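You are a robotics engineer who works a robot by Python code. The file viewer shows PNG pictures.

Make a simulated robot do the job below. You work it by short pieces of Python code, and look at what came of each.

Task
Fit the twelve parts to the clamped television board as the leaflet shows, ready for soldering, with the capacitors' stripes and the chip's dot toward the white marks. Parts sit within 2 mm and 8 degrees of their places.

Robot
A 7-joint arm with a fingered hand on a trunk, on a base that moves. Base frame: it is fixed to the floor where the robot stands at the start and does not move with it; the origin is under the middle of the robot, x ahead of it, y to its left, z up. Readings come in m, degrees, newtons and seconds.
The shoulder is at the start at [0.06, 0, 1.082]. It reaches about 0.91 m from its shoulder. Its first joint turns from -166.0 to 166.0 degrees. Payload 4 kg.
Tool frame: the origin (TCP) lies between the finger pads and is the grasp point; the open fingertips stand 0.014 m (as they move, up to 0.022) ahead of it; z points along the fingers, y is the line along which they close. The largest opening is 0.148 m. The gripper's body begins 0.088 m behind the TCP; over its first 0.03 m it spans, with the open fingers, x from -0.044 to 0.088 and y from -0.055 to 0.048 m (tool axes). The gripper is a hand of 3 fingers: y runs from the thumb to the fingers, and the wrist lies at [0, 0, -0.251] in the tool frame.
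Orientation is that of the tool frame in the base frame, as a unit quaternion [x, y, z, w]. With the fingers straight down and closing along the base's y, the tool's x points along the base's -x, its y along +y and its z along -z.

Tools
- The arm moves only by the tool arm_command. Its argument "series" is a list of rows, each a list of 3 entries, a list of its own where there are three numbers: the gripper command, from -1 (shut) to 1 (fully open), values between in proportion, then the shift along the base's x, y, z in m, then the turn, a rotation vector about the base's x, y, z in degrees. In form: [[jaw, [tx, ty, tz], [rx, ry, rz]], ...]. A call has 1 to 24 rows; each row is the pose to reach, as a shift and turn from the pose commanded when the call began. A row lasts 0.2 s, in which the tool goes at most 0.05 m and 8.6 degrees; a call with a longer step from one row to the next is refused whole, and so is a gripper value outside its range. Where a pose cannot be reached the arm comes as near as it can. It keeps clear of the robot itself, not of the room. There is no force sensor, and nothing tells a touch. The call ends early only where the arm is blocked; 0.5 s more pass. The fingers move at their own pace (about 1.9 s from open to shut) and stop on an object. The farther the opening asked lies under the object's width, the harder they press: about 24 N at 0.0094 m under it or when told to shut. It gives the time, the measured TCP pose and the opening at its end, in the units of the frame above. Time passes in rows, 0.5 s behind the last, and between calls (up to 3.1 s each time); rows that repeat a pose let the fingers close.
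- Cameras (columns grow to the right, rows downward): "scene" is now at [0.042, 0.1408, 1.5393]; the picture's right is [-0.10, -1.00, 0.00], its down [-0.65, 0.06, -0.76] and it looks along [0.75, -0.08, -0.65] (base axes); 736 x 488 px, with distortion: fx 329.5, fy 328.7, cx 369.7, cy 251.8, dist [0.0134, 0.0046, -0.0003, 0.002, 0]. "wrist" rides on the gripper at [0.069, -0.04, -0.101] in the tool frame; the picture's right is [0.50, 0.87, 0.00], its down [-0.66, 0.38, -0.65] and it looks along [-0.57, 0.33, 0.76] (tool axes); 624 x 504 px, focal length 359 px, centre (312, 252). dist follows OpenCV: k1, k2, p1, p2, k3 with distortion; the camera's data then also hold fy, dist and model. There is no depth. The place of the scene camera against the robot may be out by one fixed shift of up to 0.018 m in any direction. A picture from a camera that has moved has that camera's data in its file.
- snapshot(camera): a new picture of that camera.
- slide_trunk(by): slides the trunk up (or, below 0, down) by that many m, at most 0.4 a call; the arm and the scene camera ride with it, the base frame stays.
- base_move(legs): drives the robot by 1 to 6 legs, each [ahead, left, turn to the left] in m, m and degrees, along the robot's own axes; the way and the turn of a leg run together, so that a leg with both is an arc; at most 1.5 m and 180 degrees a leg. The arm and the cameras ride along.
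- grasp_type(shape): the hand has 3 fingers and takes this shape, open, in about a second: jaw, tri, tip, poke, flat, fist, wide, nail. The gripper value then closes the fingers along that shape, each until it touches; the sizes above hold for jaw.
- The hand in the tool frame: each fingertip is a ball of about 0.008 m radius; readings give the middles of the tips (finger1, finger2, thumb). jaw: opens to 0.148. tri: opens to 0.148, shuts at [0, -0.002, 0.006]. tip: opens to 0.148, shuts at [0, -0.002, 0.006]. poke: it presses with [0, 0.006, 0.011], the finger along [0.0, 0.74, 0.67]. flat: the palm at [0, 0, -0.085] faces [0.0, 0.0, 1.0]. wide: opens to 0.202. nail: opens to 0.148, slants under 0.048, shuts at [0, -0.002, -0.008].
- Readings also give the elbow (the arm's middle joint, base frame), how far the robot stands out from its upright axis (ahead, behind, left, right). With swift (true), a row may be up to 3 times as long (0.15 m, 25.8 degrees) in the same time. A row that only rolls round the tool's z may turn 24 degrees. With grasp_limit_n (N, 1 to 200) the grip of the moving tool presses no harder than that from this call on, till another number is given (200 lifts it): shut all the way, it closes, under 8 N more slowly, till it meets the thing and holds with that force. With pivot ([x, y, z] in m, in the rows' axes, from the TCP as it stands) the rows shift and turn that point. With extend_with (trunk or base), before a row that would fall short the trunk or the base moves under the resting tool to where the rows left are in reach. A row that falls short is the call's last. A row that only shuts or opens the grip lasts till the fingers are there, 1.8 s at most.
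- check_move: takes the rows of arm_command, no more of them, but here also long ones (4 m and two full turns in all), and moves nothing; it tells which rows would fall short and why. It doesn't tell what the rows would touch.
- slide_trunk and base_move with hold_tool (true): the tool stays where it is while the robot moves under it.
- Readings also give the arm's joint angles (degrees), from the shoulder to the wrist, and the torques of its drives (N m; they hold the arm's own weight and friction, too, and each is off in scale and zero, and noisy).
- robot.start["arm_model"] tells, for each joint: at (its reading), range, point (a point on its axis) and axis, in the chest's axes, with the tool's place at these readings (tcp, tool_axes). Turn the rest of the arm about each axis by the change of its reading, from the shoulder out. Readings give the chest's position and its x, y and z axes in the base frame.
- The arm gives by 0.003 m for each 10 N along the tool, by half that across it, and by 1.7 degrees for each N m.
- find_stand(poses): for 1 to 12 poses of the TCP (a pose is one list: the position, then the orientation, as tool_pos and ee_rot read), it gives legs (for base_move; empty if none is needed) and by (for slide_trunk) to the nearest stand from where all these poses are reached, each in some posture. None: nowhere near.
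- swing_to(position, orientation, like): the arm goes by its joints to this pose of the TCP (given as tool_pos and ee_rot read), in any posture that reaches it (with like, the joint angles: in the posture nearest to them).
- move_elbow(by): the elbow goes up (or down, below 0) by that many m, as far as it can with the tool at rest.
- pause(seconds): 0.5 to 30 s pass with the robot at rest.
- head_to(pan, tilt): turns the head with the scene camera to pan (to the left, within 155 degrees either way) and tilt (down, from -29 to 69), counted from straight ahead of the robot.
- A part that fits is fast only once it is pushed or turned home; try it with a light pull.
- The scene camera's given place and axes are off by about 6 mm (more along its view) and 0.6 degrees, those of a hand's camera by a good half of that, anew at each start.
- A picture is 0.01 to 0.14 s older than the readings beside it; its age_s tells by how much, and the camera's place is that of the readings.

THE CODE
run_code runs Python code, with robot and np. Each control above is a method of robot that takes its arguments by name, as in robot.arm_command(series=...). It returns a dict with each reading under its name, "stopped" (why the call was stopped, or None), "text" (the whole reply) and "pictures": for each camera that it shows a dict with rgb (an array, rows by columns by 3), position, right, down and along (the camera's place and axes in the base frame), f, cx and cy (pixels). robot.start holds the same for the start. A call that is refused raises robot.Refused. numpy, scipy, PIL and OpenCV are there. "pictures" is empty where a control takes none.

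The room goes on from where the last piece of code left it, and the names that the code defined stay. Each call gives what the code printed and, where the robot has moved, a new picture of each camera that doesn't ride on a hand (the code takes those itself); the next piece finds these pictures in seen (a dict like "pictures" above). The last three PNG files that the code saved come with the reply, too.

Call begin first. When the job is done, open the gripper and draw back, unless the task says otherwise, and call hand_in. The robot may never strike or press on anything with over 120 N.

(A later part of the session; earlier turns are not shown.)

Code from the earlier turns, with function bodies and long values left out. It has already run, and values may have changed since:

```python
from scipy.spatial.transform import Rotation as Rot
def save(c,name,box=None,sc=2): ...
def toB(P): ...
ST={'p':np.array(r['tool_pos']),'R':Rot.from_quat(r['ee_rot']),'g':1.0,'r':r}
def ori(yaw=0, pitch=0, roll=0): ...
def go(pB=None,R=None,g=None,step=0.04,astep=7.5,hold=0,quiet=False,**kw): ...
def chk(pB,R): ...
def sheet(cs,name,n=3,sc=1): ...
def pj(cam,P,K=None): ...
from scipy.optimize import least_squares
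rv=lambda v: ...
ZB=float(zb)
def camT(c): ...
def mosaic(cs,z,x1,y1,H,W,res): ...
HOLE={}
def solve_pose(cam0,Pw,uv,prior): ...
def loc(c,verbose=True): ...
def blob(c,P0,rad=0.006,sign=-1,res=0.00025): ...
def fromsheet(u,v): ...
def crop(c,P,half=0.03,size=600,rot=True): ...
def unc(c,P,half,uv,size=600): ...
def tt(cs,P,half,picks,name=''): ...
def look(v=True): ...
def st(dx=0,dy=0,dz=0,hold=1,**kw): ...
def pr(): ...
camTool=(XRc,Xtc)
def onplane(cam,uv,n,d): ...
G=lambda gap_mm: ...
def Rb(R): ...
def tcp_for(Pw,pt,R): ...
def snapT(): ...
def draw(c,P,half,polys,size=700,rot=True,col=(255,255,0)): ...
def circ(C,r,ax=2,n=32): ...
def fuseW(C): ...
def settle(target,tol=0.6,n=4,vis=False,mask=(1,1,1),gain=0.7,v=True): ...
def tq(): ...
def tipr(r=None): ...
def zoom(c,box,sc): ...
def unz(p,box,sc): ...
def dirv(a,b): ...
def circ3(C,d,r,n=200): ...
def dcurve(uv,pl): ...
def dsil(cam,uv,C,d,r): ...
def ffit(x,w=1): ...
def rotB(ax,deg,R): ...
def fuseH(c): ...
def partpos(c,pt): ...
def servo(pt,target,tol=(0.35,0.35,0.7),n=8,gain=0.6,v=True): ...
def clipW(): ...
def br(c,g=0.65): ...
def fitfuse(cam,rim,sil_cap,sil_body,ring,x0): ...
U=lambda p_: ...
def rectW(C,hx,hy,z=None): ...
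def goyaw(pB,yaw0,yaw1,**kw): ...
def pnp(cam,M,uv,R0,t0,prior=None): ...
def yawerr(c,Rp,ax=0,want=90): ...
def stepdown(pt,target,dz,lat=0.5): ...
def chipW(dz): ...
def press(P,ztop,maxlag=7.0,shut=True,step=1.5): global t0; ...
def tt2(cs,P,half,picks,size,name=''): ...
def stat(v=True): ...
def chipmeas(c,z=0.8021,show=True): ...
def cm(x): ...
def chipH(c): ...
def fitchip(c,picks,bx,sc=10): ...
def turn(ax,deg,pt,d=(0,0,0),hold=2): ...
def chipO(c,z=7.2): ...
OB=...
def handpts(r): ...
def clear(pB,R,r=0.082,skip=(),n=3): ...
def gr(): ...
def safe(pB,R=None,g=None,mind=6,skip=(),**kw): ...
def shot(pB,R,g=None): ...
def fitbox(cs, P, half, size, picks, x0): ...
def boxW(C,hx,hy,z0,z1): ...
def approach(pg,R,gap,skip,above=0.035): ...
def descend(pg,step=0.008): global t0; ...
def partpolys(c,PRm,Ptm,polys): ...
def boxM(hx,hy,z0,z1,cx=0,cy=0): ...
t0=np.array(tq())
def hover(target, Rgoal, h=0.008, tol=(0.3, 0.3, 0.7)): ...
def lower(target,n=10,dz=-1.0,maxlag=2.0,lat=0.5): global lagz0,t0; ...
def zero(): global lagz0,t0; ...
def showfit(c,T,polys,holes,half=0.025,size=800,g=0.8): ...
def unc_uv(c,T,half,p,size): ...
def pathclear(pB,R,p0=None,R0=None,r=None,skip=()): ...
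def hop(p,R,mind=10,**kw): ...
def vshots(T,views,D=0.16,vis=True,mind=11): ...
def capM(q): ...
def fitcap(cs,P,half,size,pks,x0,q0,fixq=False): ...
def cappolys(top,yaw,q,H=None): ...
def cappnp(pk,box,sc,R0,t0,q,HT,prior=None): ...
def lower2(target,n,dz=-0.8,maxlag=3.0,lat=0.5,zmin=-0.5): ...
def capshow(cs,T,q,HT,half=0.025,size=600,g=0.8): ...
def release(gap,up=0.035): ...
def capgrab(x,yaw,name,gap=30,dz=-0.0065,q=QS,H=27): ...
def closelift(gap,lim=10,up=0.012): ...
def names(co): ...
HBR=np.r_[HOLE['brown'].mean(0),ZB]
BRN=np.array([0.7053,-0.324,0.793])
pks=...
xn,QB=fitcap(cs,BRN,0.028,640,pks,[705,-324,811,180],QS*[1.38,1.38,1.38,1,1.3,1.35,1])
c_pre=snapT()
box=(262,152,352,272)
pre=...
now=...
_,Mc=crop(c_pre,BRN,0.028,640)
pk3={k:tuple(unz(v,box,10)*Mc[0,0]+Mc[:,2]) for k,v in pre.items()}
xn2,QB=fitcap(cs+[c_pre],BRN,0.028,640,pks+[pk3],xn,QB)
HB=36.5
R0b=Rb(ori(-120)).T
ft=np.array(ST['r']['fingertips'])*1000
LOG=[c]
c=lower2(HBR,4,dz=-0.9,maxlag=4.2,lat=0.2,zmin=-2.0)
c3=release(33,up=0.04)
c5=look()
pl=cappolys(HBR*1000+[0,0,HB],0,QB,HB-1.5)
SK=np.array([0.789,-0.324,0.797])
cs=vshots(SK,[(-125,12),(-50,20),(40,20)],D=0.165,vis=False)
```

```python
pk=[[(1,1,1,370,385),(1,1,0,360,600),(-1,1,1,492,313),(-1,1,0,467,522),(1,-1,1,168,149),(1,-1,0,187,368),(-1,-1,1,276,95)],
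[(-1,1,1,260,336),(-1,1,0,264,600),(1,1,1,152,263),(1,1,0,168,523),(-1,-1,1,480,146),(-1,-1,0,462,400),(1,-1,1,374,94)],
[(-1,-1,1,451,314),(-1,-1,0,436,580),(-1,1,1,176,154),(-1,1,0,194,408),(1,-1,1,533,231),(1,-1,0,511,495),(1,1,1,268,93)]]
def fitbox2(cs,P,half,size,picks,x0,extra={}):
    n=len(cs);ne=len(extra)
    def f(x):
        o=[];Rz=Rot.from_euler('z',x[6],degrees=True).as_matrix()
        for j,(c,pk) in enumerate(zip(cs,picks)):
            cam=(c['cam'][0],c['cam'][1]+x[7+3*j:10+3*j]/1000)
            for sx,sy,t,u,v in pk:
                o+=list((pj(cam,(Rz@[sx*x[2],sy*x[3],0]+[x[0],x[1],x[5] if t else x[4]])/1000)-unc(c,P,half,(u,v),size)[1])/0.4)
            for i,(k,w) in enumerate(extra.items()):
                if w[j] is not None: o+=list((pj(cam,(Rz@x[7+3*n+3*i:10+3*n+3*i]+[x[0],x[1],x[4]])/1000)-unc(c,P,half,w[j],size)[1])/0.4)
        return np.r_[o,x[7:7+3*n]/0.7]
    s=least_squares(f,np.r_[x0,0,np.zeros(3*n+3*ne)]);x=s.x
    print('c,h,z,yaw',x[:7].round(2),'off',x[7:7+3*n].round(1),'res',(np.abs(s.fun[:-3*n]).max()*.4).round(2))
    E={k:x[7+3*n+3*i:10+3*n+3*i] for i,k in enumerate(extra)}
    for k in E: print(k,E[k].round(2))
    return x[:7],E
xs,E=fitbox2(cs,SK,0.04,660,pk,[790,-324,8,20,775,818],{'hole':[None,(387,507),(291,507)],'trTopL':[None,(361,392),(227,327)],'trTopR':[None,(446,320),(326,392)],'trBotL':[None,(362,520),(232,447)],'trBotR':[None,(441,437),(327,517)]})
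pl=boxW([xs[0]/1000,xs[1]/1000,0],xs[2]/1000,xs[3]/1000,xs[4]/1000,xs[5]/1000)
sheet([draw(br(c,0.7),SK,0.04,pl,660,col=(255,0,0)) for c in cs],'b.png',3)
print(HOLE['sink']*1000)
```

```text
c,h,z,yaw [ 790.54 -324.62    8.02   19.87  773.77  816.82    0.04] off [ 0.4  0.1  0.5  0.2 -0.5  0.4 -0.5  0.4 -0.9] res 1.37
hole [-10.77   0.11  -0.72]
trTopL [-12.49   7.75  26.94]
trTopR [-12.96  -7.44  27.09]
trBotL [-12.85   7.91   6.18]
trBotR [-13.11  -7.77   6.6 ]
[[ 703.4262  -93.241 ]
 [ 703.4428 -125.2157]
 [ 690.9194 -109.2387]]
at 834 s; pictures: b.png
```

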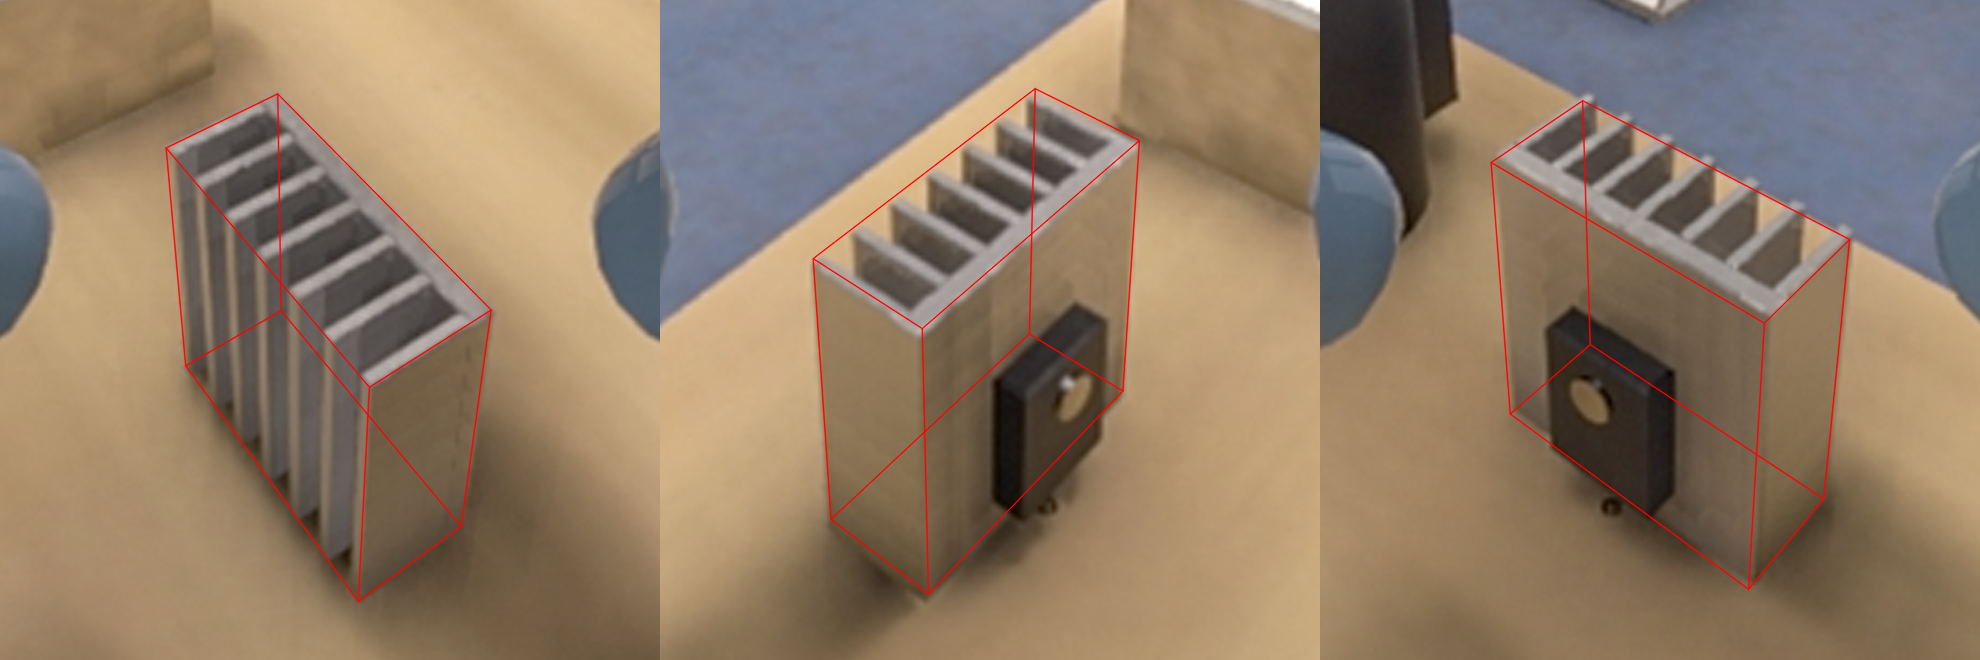

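```python
HS=np.array([0.70144,-0.10923,ZB])
R=ori(-90)
pg=tcp_for([xs[0]/1000,xs[1]/1000,0.774],[0,-0.0047,0.0405],R);print(pg)
for g_ in (40,44,48): print(g_,clear(pg,R,g_/2000+0.008,('sinkT',)),clear(tcp_for(HS,[0,-0.0047,0.039],R),R,g_/2000+0.008))
print(chk(pg,R)[:200])
hop(pg+[0,0,0.065],R)
c=approach(pg,R,45,skip=('sinkT',))
a0=draw(br(c,0.7),SK+[0,0,0.008],0.045,pl,800,col=(255,0,0))
save(a0,'a.png',sc=1)
```

```text
[ 0.7952 -0.3246  0.8145]
40 [(7.2, 'flyT'), (24.5, 'tray'), (26.8, 'tunT')] [(14.4, 'c2'), (17.8, 'c3'), (19.7, 'clampR')]
44 [(6.6, 'flyT'), (24.5, 'tray'), (25.7, 'tunT')] [(14.4, 'c2'), (17.9, 'c3'), (18.8, 'green')]
48 [(5.7, 'flyT'), (24.5, 'tray'), (24.5, 'tunT')] [(14.4, 'c2'), (17.9, 'green'), (18.1, 'c3')]
every row is in reach
fingertips at the last pose, as now bent (base frame): [[0.857, 0.119, 0.809], [0.888, 0.06, 0.809], [0.822, 0.063, 0.809]]
clear [(6.4, 'flyT'), (24.5, 'tray'), (25.4, 'tunT')]
settle 2 [1.28 0.17 0.8 ] cmd-target [2.17 0.49 0.14]
at 840 s; pictures: scene, a.png
```

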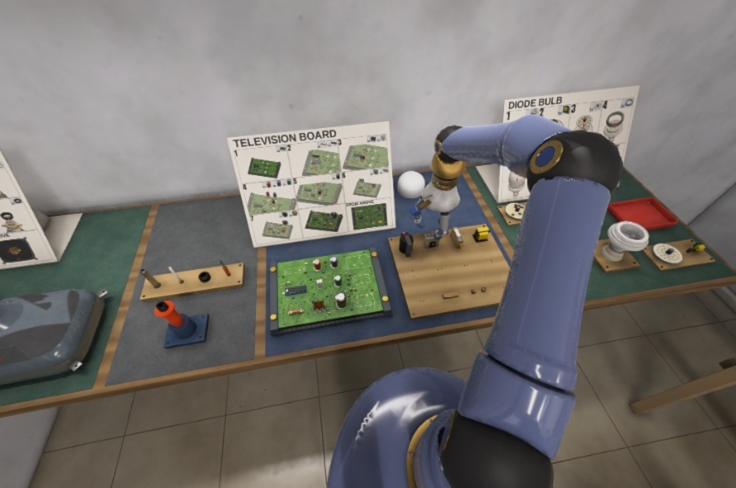

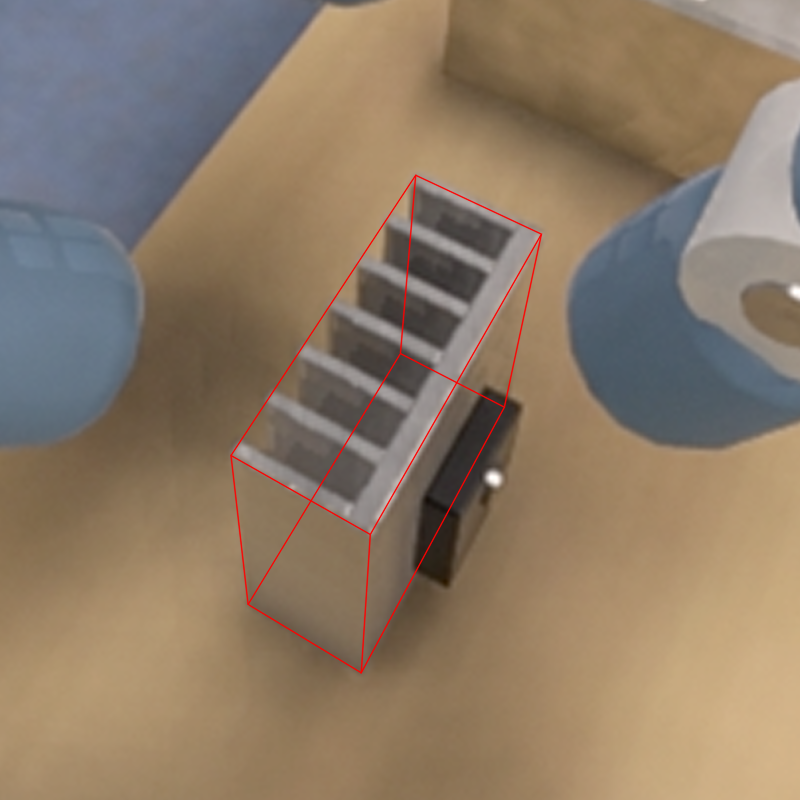

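```python
c_pre=descend(pg);print(c_pre['tool'][1]*1000,tipr())
go(g=G(14),hold=12,quiet=True,grasp_limit_n=12)
c1=snapT();print(tipr(),(np.array(tq())-t0).round(1),c1['tool'][1]*1000);print(np.array(ST['r']['fingertips'])*1000)
sheet([draw(br(k,0.7),SK+[0,0,0.008],0.045,pl,800,col=(255,0,0)) for k in (c_pre,c1)],'a.png',2)
```

```text
settle 3 [-0.26  1.76  0.4 ] cmd-target [-0.16  1.71 -0.07]
dq [ 0.4 -0.6  0.2  0.6  0.  -0.1  0. ]
[ 794.9894 -322.8552  814.9   ] (array([30.2, 31.8, 30.1]), array([6.2, 5.8, 6. ]), 0.0438)
(array([11. , 10.5, 18.4]), array([2.9, 3.2, 6.5]), 0.0179) [-0.  -0.8  0.5 -0.3 -0.  -0.7 -0. ] [ 794.5423 -322.8471  815.    ]
[[  7.    8.5   2.9]
 [ -6.9   7.9   3.2]
 [ -0.2 -18.4   6.5]]
at 847 s; pictures: scene, a.png
```

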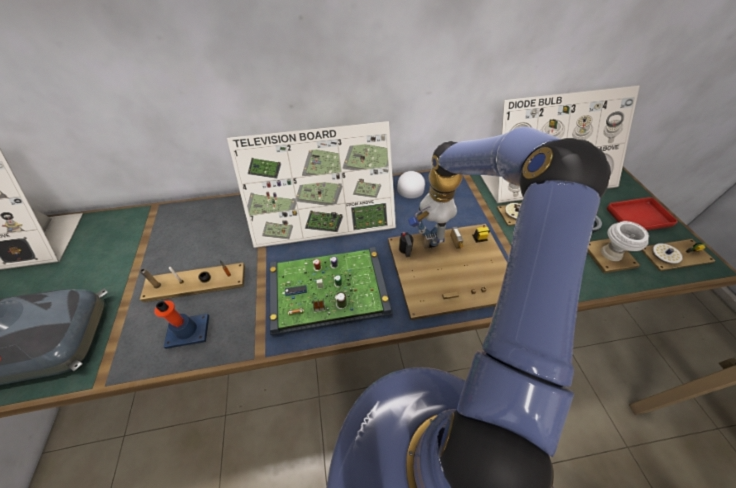

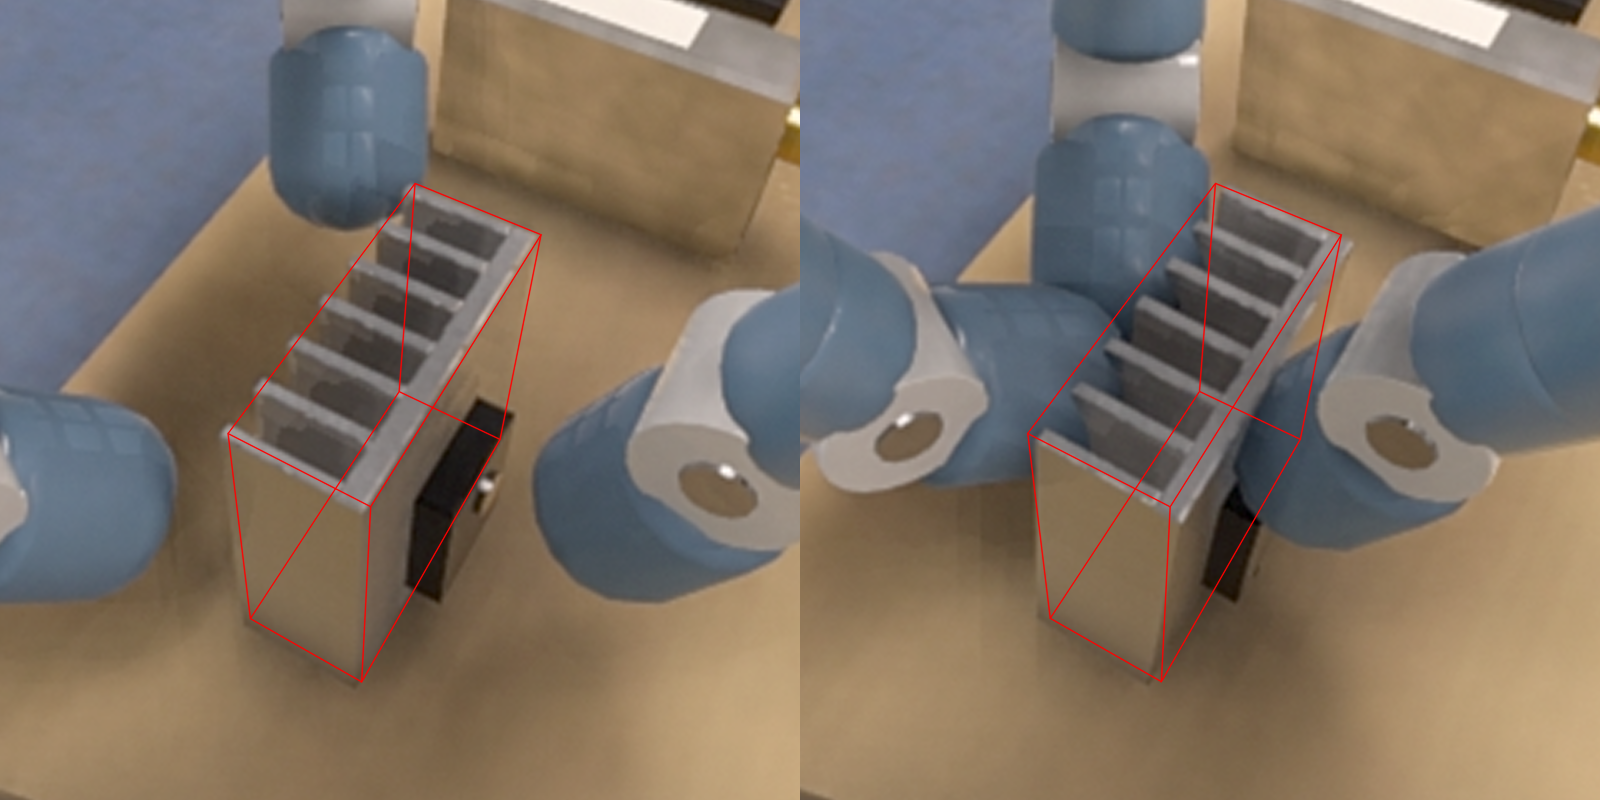

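```python
go(toB(ST['p'])+[0,0,0.004],step=0.002,hold=2,quiet=True)
c2=snapT();print(np.array(ST['r']['fingertips'])*1000,(np.array(tq())-t0).round(1))
go(toB(ST['p'])+[0,0,0.005],step=0.002,hold=2,quiet=True)
c3=snapT();print(np.array(ST['r']['fingertips'])*1000,(np.array(tq())-t0).round(1))
box=(225,90,385,290)
sheet([zoom(br(k,0.7),box,4) for k in (c1,c2,c3)],'a.png',3)
```

```text
[[  7.2   7.3   3.1]
 [ -6.4   7.5   2.6]
 [ -0.2 -18.4   6.5]] [-0.3 -0.9  1.  -1.1 -0.  -0.9 -0. ]
[[  7.8   7.5   3. ]
 [ -6.5   8.6   3.4]
 [ -0.2 -18.4   6.5]] [ 0.1 -0.3  0.1  0.3  0.  -0.  -0. ]
at 849 s; pictures: scene, a.png
```

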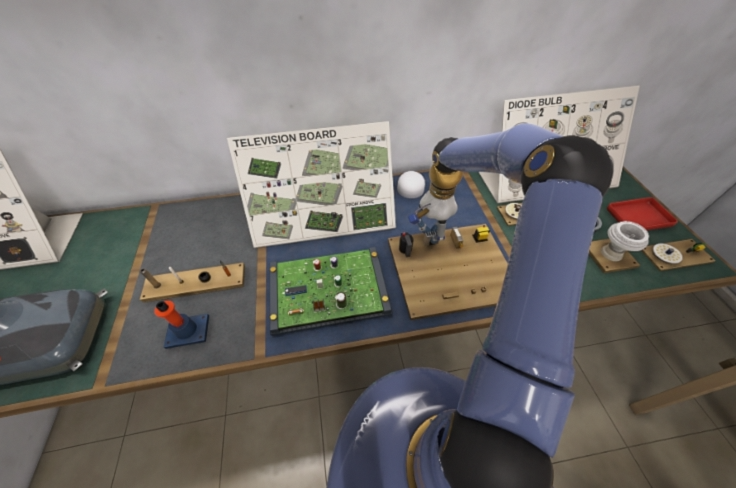

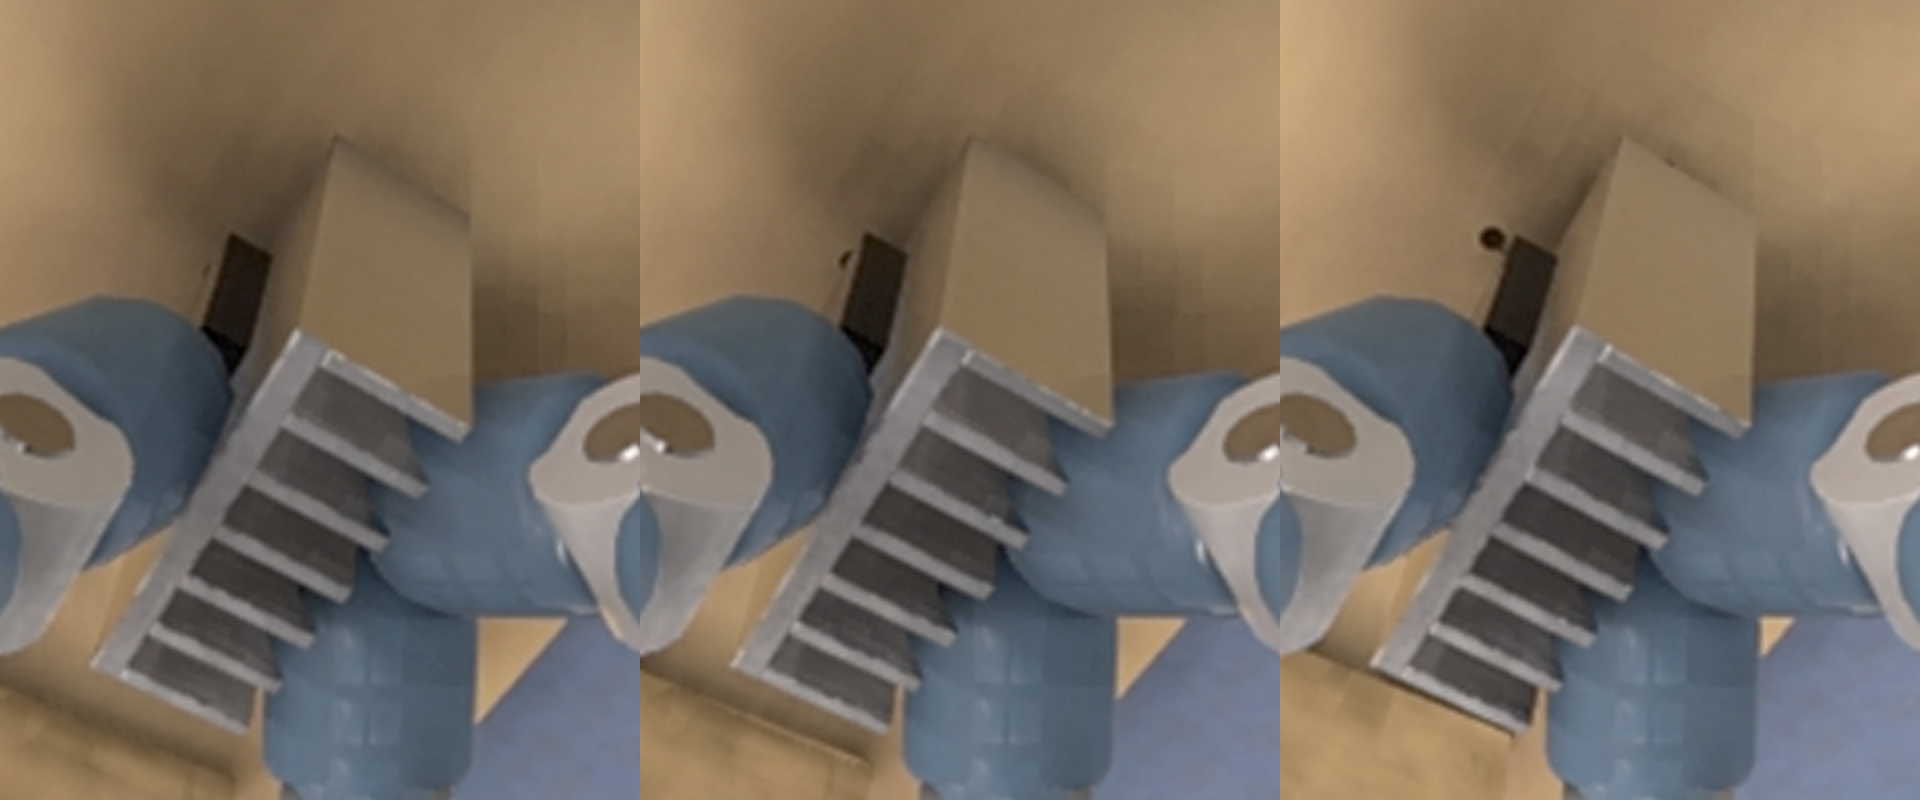

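```python
del OB['sinkT']
go(toB(ST['p'])+[0,0,0.07],step=0.012,quiet=True)
safe(np.array([0.72,-0.31,0.90]),quiet=True,step=0.02)
safe(HS+[0.006,0,0.11],quiet=True,step=0.02)
safe(HS+[0.006,0,0.062],quiet=True,step=0.012,hold=2)
c=look();print(np.array(ST['r']['fingertips'])*1000)
box=(235,110,355,285)
sheet([zoom(br(c_pre,0.7),box,7.5),zoom(br(c,0.8),box,7.5)],'a.png',2)
```

```text
loc n 409 med 0.07 tool [ 705.51 -109.7   852.73] vs read [-0.24  0.51  0.63] vs cmd [-1.93 -0.47  0.37] [0.03 0.13 0.17]
[[  6.9   8.9   2.5]
 [ -6.5   8.6   3.4]
 [ -0.2 -18.4   6.5]]
at 856 s; pictures: scene, a.png
```

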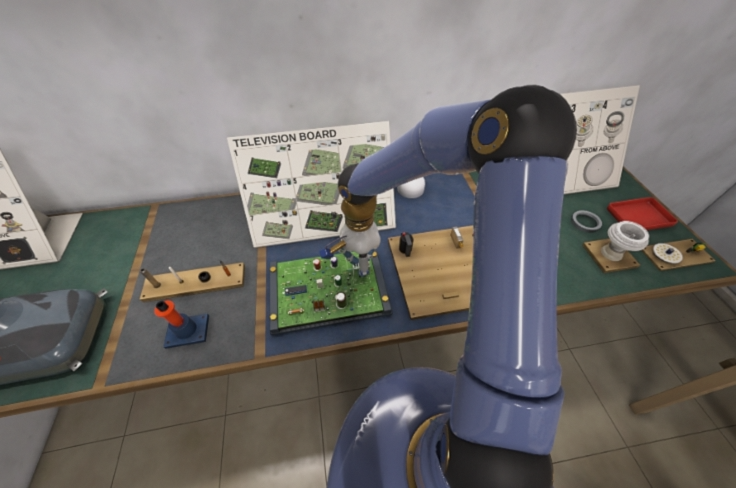

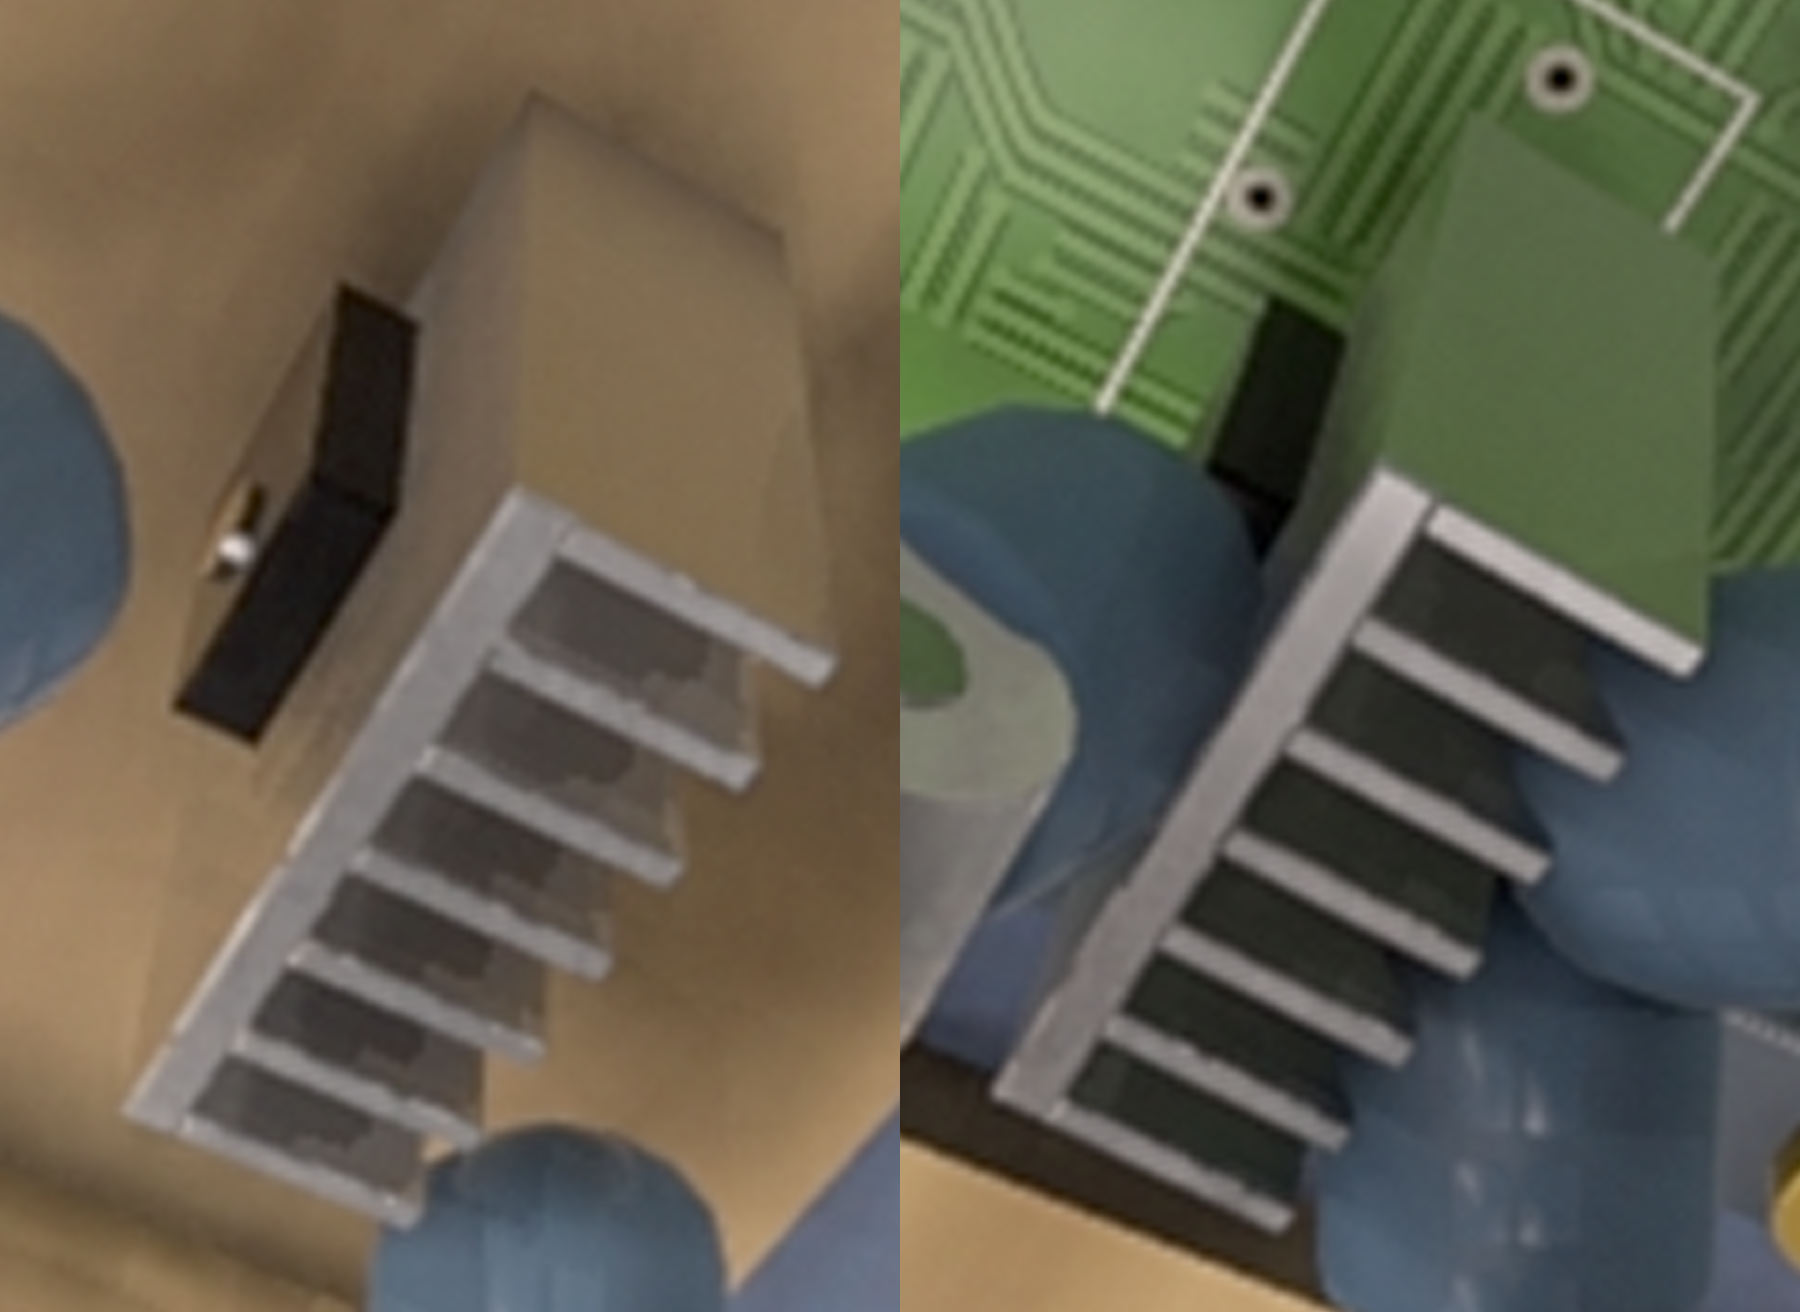

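```python
def sinkM(h,t0_,t1_): return [(-8,20,h),(8,20,h),(-8,-20,h),(8,-20,h),(-8,20,0),(8,20,0),(-13,8,t0_),(-13,8,t1_),(-8,8,t0_),(-13,-8,t1_),(-8,-8,t1_)]
pre=unz([(519,484),(838,657),(121,1114),(408,1232),(531,90),(784,234),(342,282),(313,478),(419,324),(174,710),(255,747)],box,7.5)
now=unz([(482,462),(805,652),(90,1098),(382,1233),(572,110),(815,266),(371,296),(306,466),(446,338)],box,7.5)
R0s=Rb(ori(-90)).T
for h,a_,b_ in [(43,6.3,27),(42.5,6,26.5),(42.5,6.5,26.5),(44,7,28),(42,6,26)]:
    print(h,a_,b_);A=pnp(camTool,sinkM(h,a_,b_),pre,R0s,np.array([0,-0.005,0.041]));B=pnp(camTool,sinkM(h,a_,b_)[:9],now,R0s,np.array([0,-0.005,0.041]))
print('reading',c_pre['tool'][0].T@(np.r_[xs[:2],xs[4]]/1000-c_pre['tool'][1])*1000)
```

```text
43 6.3 27
pos [-0.69 -4.19 40.53] rot [ 0.1 -0.   0.3] res 1.08 sd [0.1 0.1 0.1] [0.12 0.08 0.21]
pos [-0.76 -1.88 39.79] rot [-5.3 -0.2 -0. ] res 0.52 sd [0.1 0.1 0.1] [0.13 0.09 0.22]
42.5 6 26.5
pos [-0.48 -4.28 39.89] rot [0.1 0.1 0.2] res 1.16 sd [0.1 0.1 0.1] [0.12 0.08 0.21]
pos [-0.56 -2.   39.17] rot [-5.3 -0.  -0.1] res 0.63 sd [0.1 0.1 0.1] [0.13 0.09 0.22]
42.5 6.5 26.5
pos [-0.35 -4.34 39.81] rot [0.2 0.2 0.2] res 1.25 sd [0.1 0.1 0.1] [0.12 0.08 0.21]
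pos [-0.44 -2.03 39.13] rot [-5.3  0.1 -0. ] res 0.74 sd [0.1 0.1 0.1] [0.13 0.09 0.22]
44 7 28
pos [-1.08 -4.02 41.8 ] rot [-0.1 -0.3  0.5] res 1.16 sd [0.1 0.1 0.1] [0.13 0.08 0.21]
pos [-1.14 -1.66 41.01] rot [-5.4 -0.5  0.1] res 0.64 sd [0.1 0.1 0.1] [0.13 0.09 0.23]
42 6 26
pos [-0.19 -4.41 39.19] rot [0.2 0.4 0.2] res 1.3 sd [0.1 0.1 0.1] [0.12 0.08 0.21]
pos [-0.29 -2.13 38.52] rot [-5.2  0.2 -0.1] res 0.81 sd [0.1 0.1 0.1] [0.13 0.08 0.22]
reading [-1.8219 -4.4062 41.1268]
at 856 s; pictures: none, as the robot has not moved
```

```python
A=pnp(camTool,sinkM(43,6.3,27)[:6],pre[:6],R0s,np.array([0,-0.005,0.041]))
PR,Pt=pnp(camTool,sinkM(43,6.3,27)[:6],now[:6],R0s,np.array([0,-0.005,0.041]))
HS1=HS+[0,0,0.001]
c=hover(HS1,np.eye(3),h=0.008,tol=(.25,.25,.7));zero()
sinkP=boxM(8,20,0,43)+boxM(2.5,8,6.3,27,cx=-10.5)+[[[-10.5,0,0],[-10.5,0,-6]],[[2,16,0],[2,16,-6]],[[2,-16,0],[2,-16,-6]]]
showfit(c,HS+[0,0,0.022],sinkP,HOLE['sink'],half=0.042,size=900)
```

```text
pos [-0.56 -4.33 40.05] rot [ 0.  -0.2  0.2] res 0.43 sd [0.1 0.1 0.1] [0.14 0.11 0.23]
pos [-0.71 -1.93 39.72] rot [-5.3 -0.2  0. ] res 0.58 sd [0.1 0.1 0.1] [0.14 0.11 0.23]
rot fix [ 0.18  5.2  -0.13]
servo 4 err [-0.16 -0.08 -0.5 ] ok True tq [0.74, -11.57, 4.2, -4.16, 0.04, 0.07, 0.01] gap 0.0178
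rot left [-0.06 -0.11  0.11]
lag0 0.5
at 859 s; pictures: scene, a.png
```

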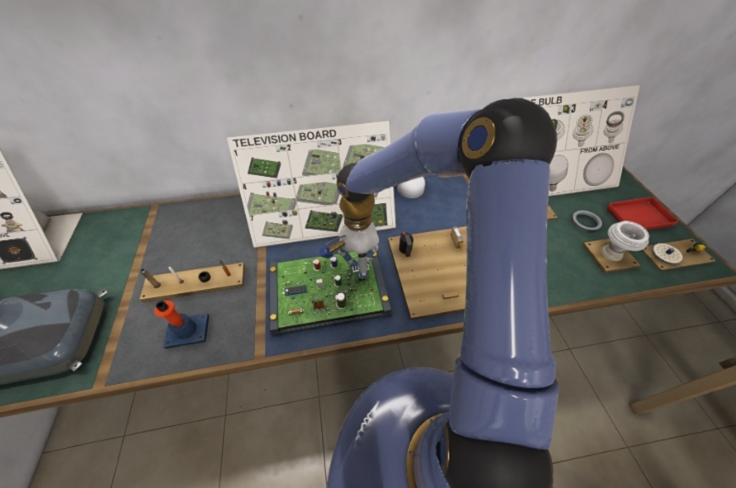

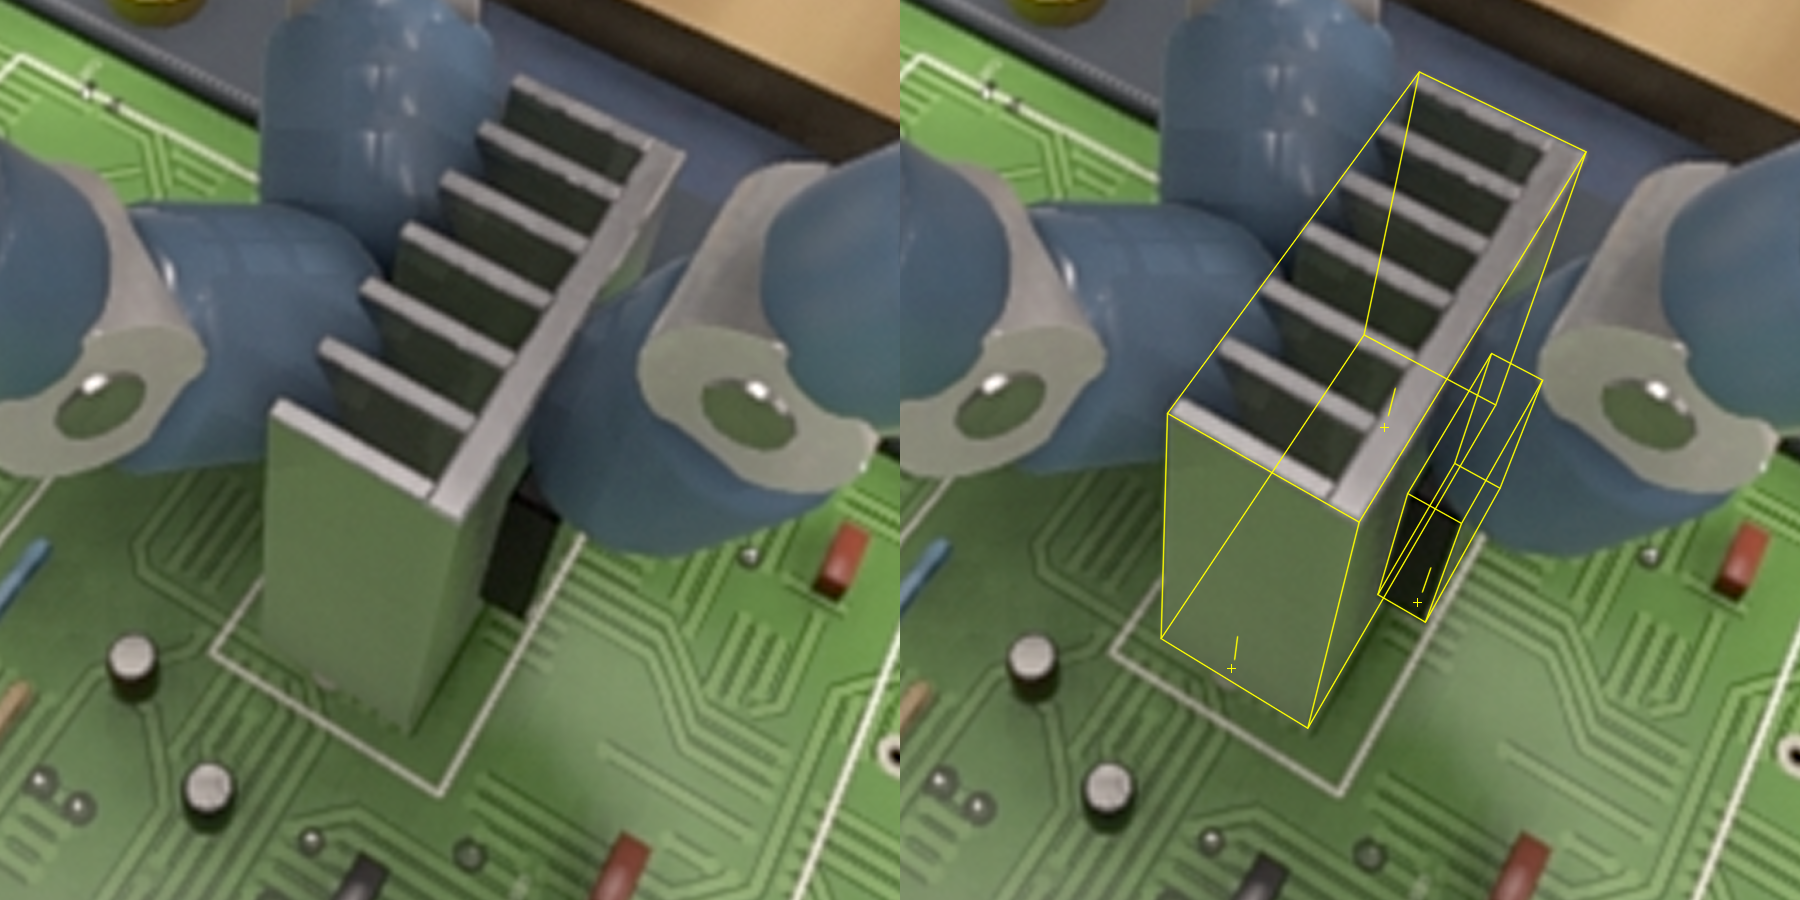

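```python
LOG=[c]
c=lower2(HS1,14,maxlag=4.5,zmin=-0.3)
def show3(cs,T,polys,tgt,half,size=620,g=0.8):
    ims=[draw(br(k,g),T,half,partpolys(k,PR,Pt,polys),size) for k in cs]
    ims+=[draw(br(k,g),T,half,[np.array(p,float)/1000+tgt for p in polys],size,col=(0,255,255)) for k in cs]
    sheet(ims,'a.png',len(cs))
show3([LOG[-5],LOG[-3],LOG[-1]],HS+[0,0,0.022],sinkP[:12],HS1,0.04)
```

```text
part [ 0.74 -0.28  7.01] lag [-0.3 -0.9  0.8] dq [-0.3 -0.  -0.  -0.5  0.   0.1] (array([11.3, 10.8, 18.4]), array([2.5, 3.4, 6.5]), 0.0178)
part [-0.06 -0.1   5.67] lag [-0.8 -0.8  0.3] dq [-0.2 -0.  -0.1 -0.  -0.   0. ] (array([11.3, 10.8, 18.4]), array([2.5, 3.4, 6.5]), 0.0178)
part [0.66 0.58 5.04] lag [-0.1 -0.2  0.4] dq [ 0.  -0.6  0.   0.1  0.   0. ] (array([11.3, 10.8, 18.4]), array([2.5, 3.4, 6.5]), 0.0178)
part [0.79 0.49 4.71] lag [0.4 0.  0.9] dq [-0.3 -0.1 -0.  -0.4 -0.   0. ] (array([11.3, 10.8, 18.4]), array([2.5, 3.4, 6.5]), 0.0178)
part [ 0.67 -0.57  3.33] lag [ 0.7 -0.8  0.3] dq [-0.1 -0.1  0.  -0.3 -0.  -0. ] (array([11.3, 10.8, 18.4]), array([2.5, 3.4, 6.5]), 0.0179)
part [ 0.24 -0.34  2.64] lag [ 0.6 -0.8  0.4] dq [-0.2 -0.2  0.  -0.1  0.   0.1] (array([11.5, 10.8, 18.4]), array([2.1, 3.4, 6.5]), 0.0179)
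part [ 0.26 -0.41  0.56] lag [ 0.7 -1.1 -0.8] dq [-0.3 -0.2 -0.  -0.  -0.  -0. ] (array([11.5, 10.8, 18.4]), array([2.1, 3.4, 6.5]), 0.0181)
part [ 0.32 -0.27  1.06] lag [ 0.9 -1.2  0.5] dq [-0.1 -0.5  0.1 -0.3  0.   0.2] (array([10.7, 10.8, 18.4]), array([2.9, 3.4, 6.5]), 0.0177)
part [-0.43 -0.11  0.72] lag [ 0.3 -1.1  0.9] dq [-0.2 -0.4  0.1  0.1  0.   0.1] (array([11.4, 10.8, 18.4]), array([1.9, 3.4, 6.5]), 0.0182)
part [-0.46 -0.13  0.37] lag [ 0.1 -1.2  1.4] dq [-0.3  0.  -0.  -0.4  0.   0.1] (array([11.4, 10.8, 18.4]), array([1.9, 3.4, 6.5]), 0.0181)
part [ 0.33 -0.12 -0.41] lag [ 0.6 -1.3  1.4] dq [-0.2 -0.6 -0.   0.  -0.   0. ] (array([11.4, 10.8, 18.4]), array([1.9, 3.4, 6.5]), 0.0179)
at 866 s; pictures: scene, a.png
```

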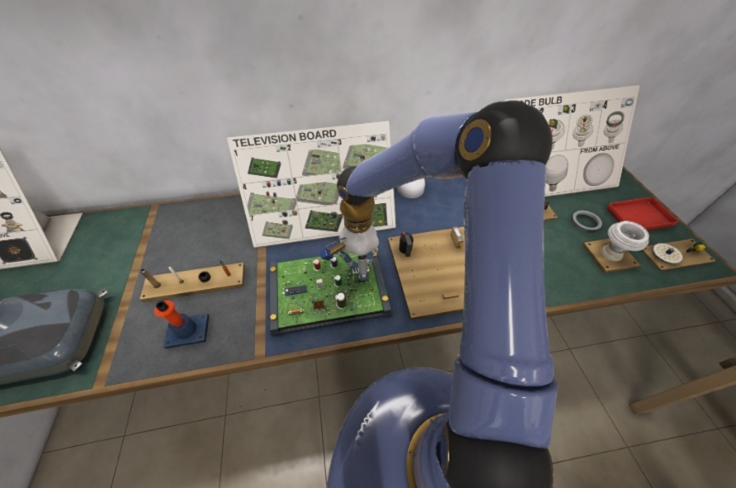

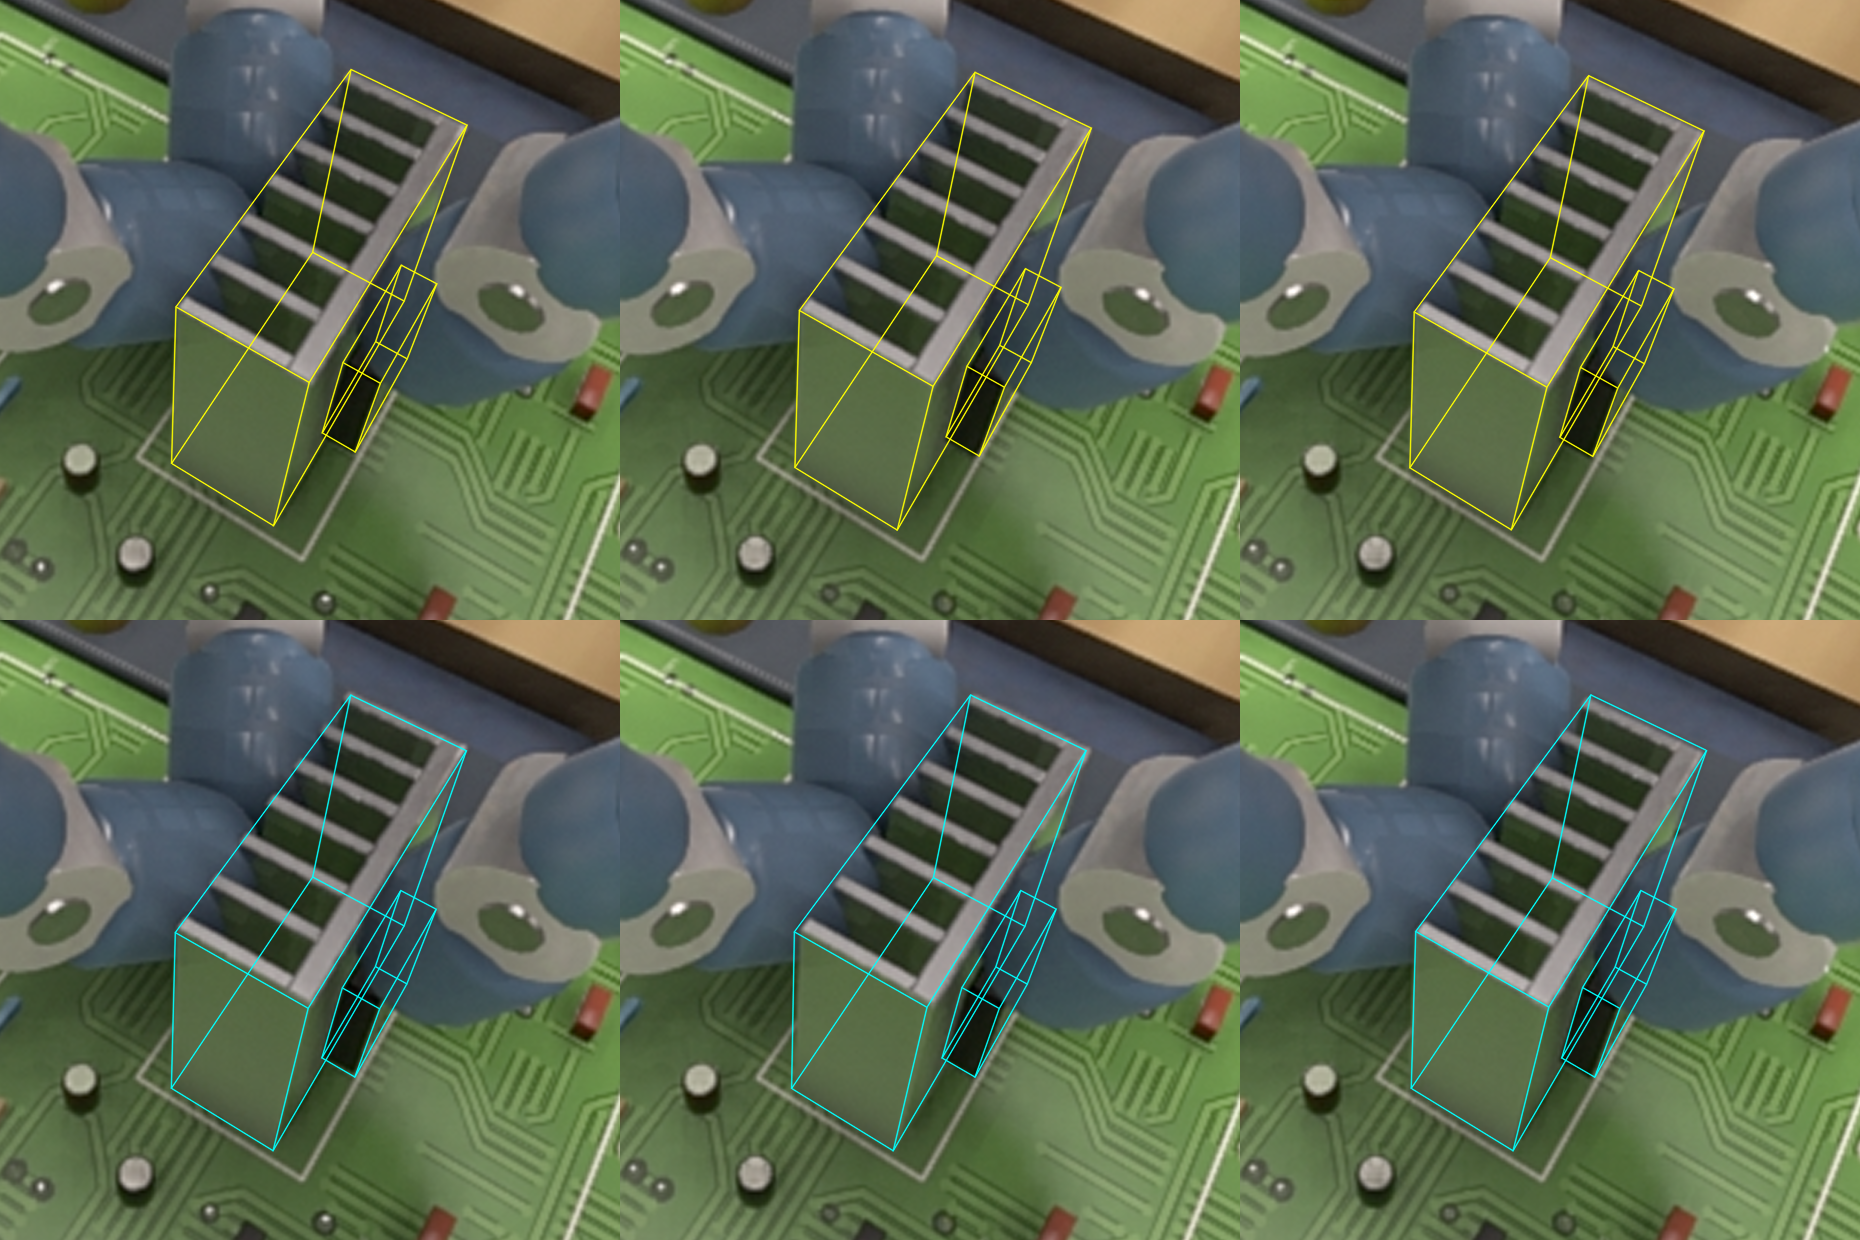

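```python
c=lower2(HS1,5,dz=-0.8,maxlag=3.0,lat=0.3,zmin=-3)
go(g=G(22),hold=4,quiet=True)
c3=release(42,up=0.035)
OB['sink']=(HS[0]-0.0025,HS[1],0.0105,0.020,ZB+0.044)
go(toB(ST['p'])+[0,0,0.02],g=G(60),hold=2,quiet=True)
cs=vshots(HS+[0,0,0.02],[(-130,12),(-50,20),(40,20)],D=0.17)
sp=[np.array(p,float)/1000+HS1 for p in sinkP[:6]]
sheet([crop(br(k,0.8),HS+[0,0,0.02],0.04,620)[0] for k in cs]+[draw(br(k,0.8),HS+[0,0,0.02],0.04,sp,620,col=(0,255,255)) for k in cs],'a.png',3)
```

```text
part [ 0.36 -0.39 -0.61] lag [ 0.8 -1.5  2. ] dq [-0.4  0.8 -0.2  0.3  0.1 -0.2] (array([10.6, 10. , 18.4]), array([1.6, 3.2, 6.5]), 0.0183)
part [ 0.39 -0.3  -0.72] lag [ 0.9 -1.5  2.7] dq [-1.   1.8  0.   0.5  0.3 -0.7] (array([10.6, 10. , 18.4]), array([1.6, 3.2, 6.5]), 0.0181)
part [ 0.37 -0.3  -0.73] lag [ 1.  -1.6  3.5] dq [-0.9  1.7  0.1  0.7  0.3 -0.8] (array([10.6, 10. , 18.4]), array([1.6, 3.2, 6.5]), 0.0181)
part [ 0.45 -0.24 -0.89] lag [ 1.2 -1.6  4.1] dq [-1.   2.6  0.1  0.9  0.4 -0.9] (array([10.6, 10. , 18.4]), array([1.6, 3.2, 6.5]), 0.0181)
loc n 392 med 0.08 tool [ 706.82 -109.66  861.58] vs read [-0.89 -1.24  0.58] vs cmd [ 0.56 -2.5   0.  ] [-0.02  0.01  0.28]
loc n 315 med 0.09 tool [ 704.42 -108.37  863.56] vs read [-0.93 -0.85  0.86] vs cmd [ 0.75 -1.57 -0.36] [ 0.17 -0.02 -0.02]
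loc n 321 med 0.08 tool [ 695.15 -102.04  864.11] vs read [ 0.37 -1.06  0.01] vs cmd [ 0.49 -1.11  1.18] [-0.07  0.3   0.23]
loc n 399 med 0.1 tool [ 693.32 -116.63  863.91] vs read [-0.96 -0.23  0.71] vs cmd [ 0.18 -0.62  0.97] [-0.33 -0.07 -0.23]
at 883 s; pictures: scene, a.png
```

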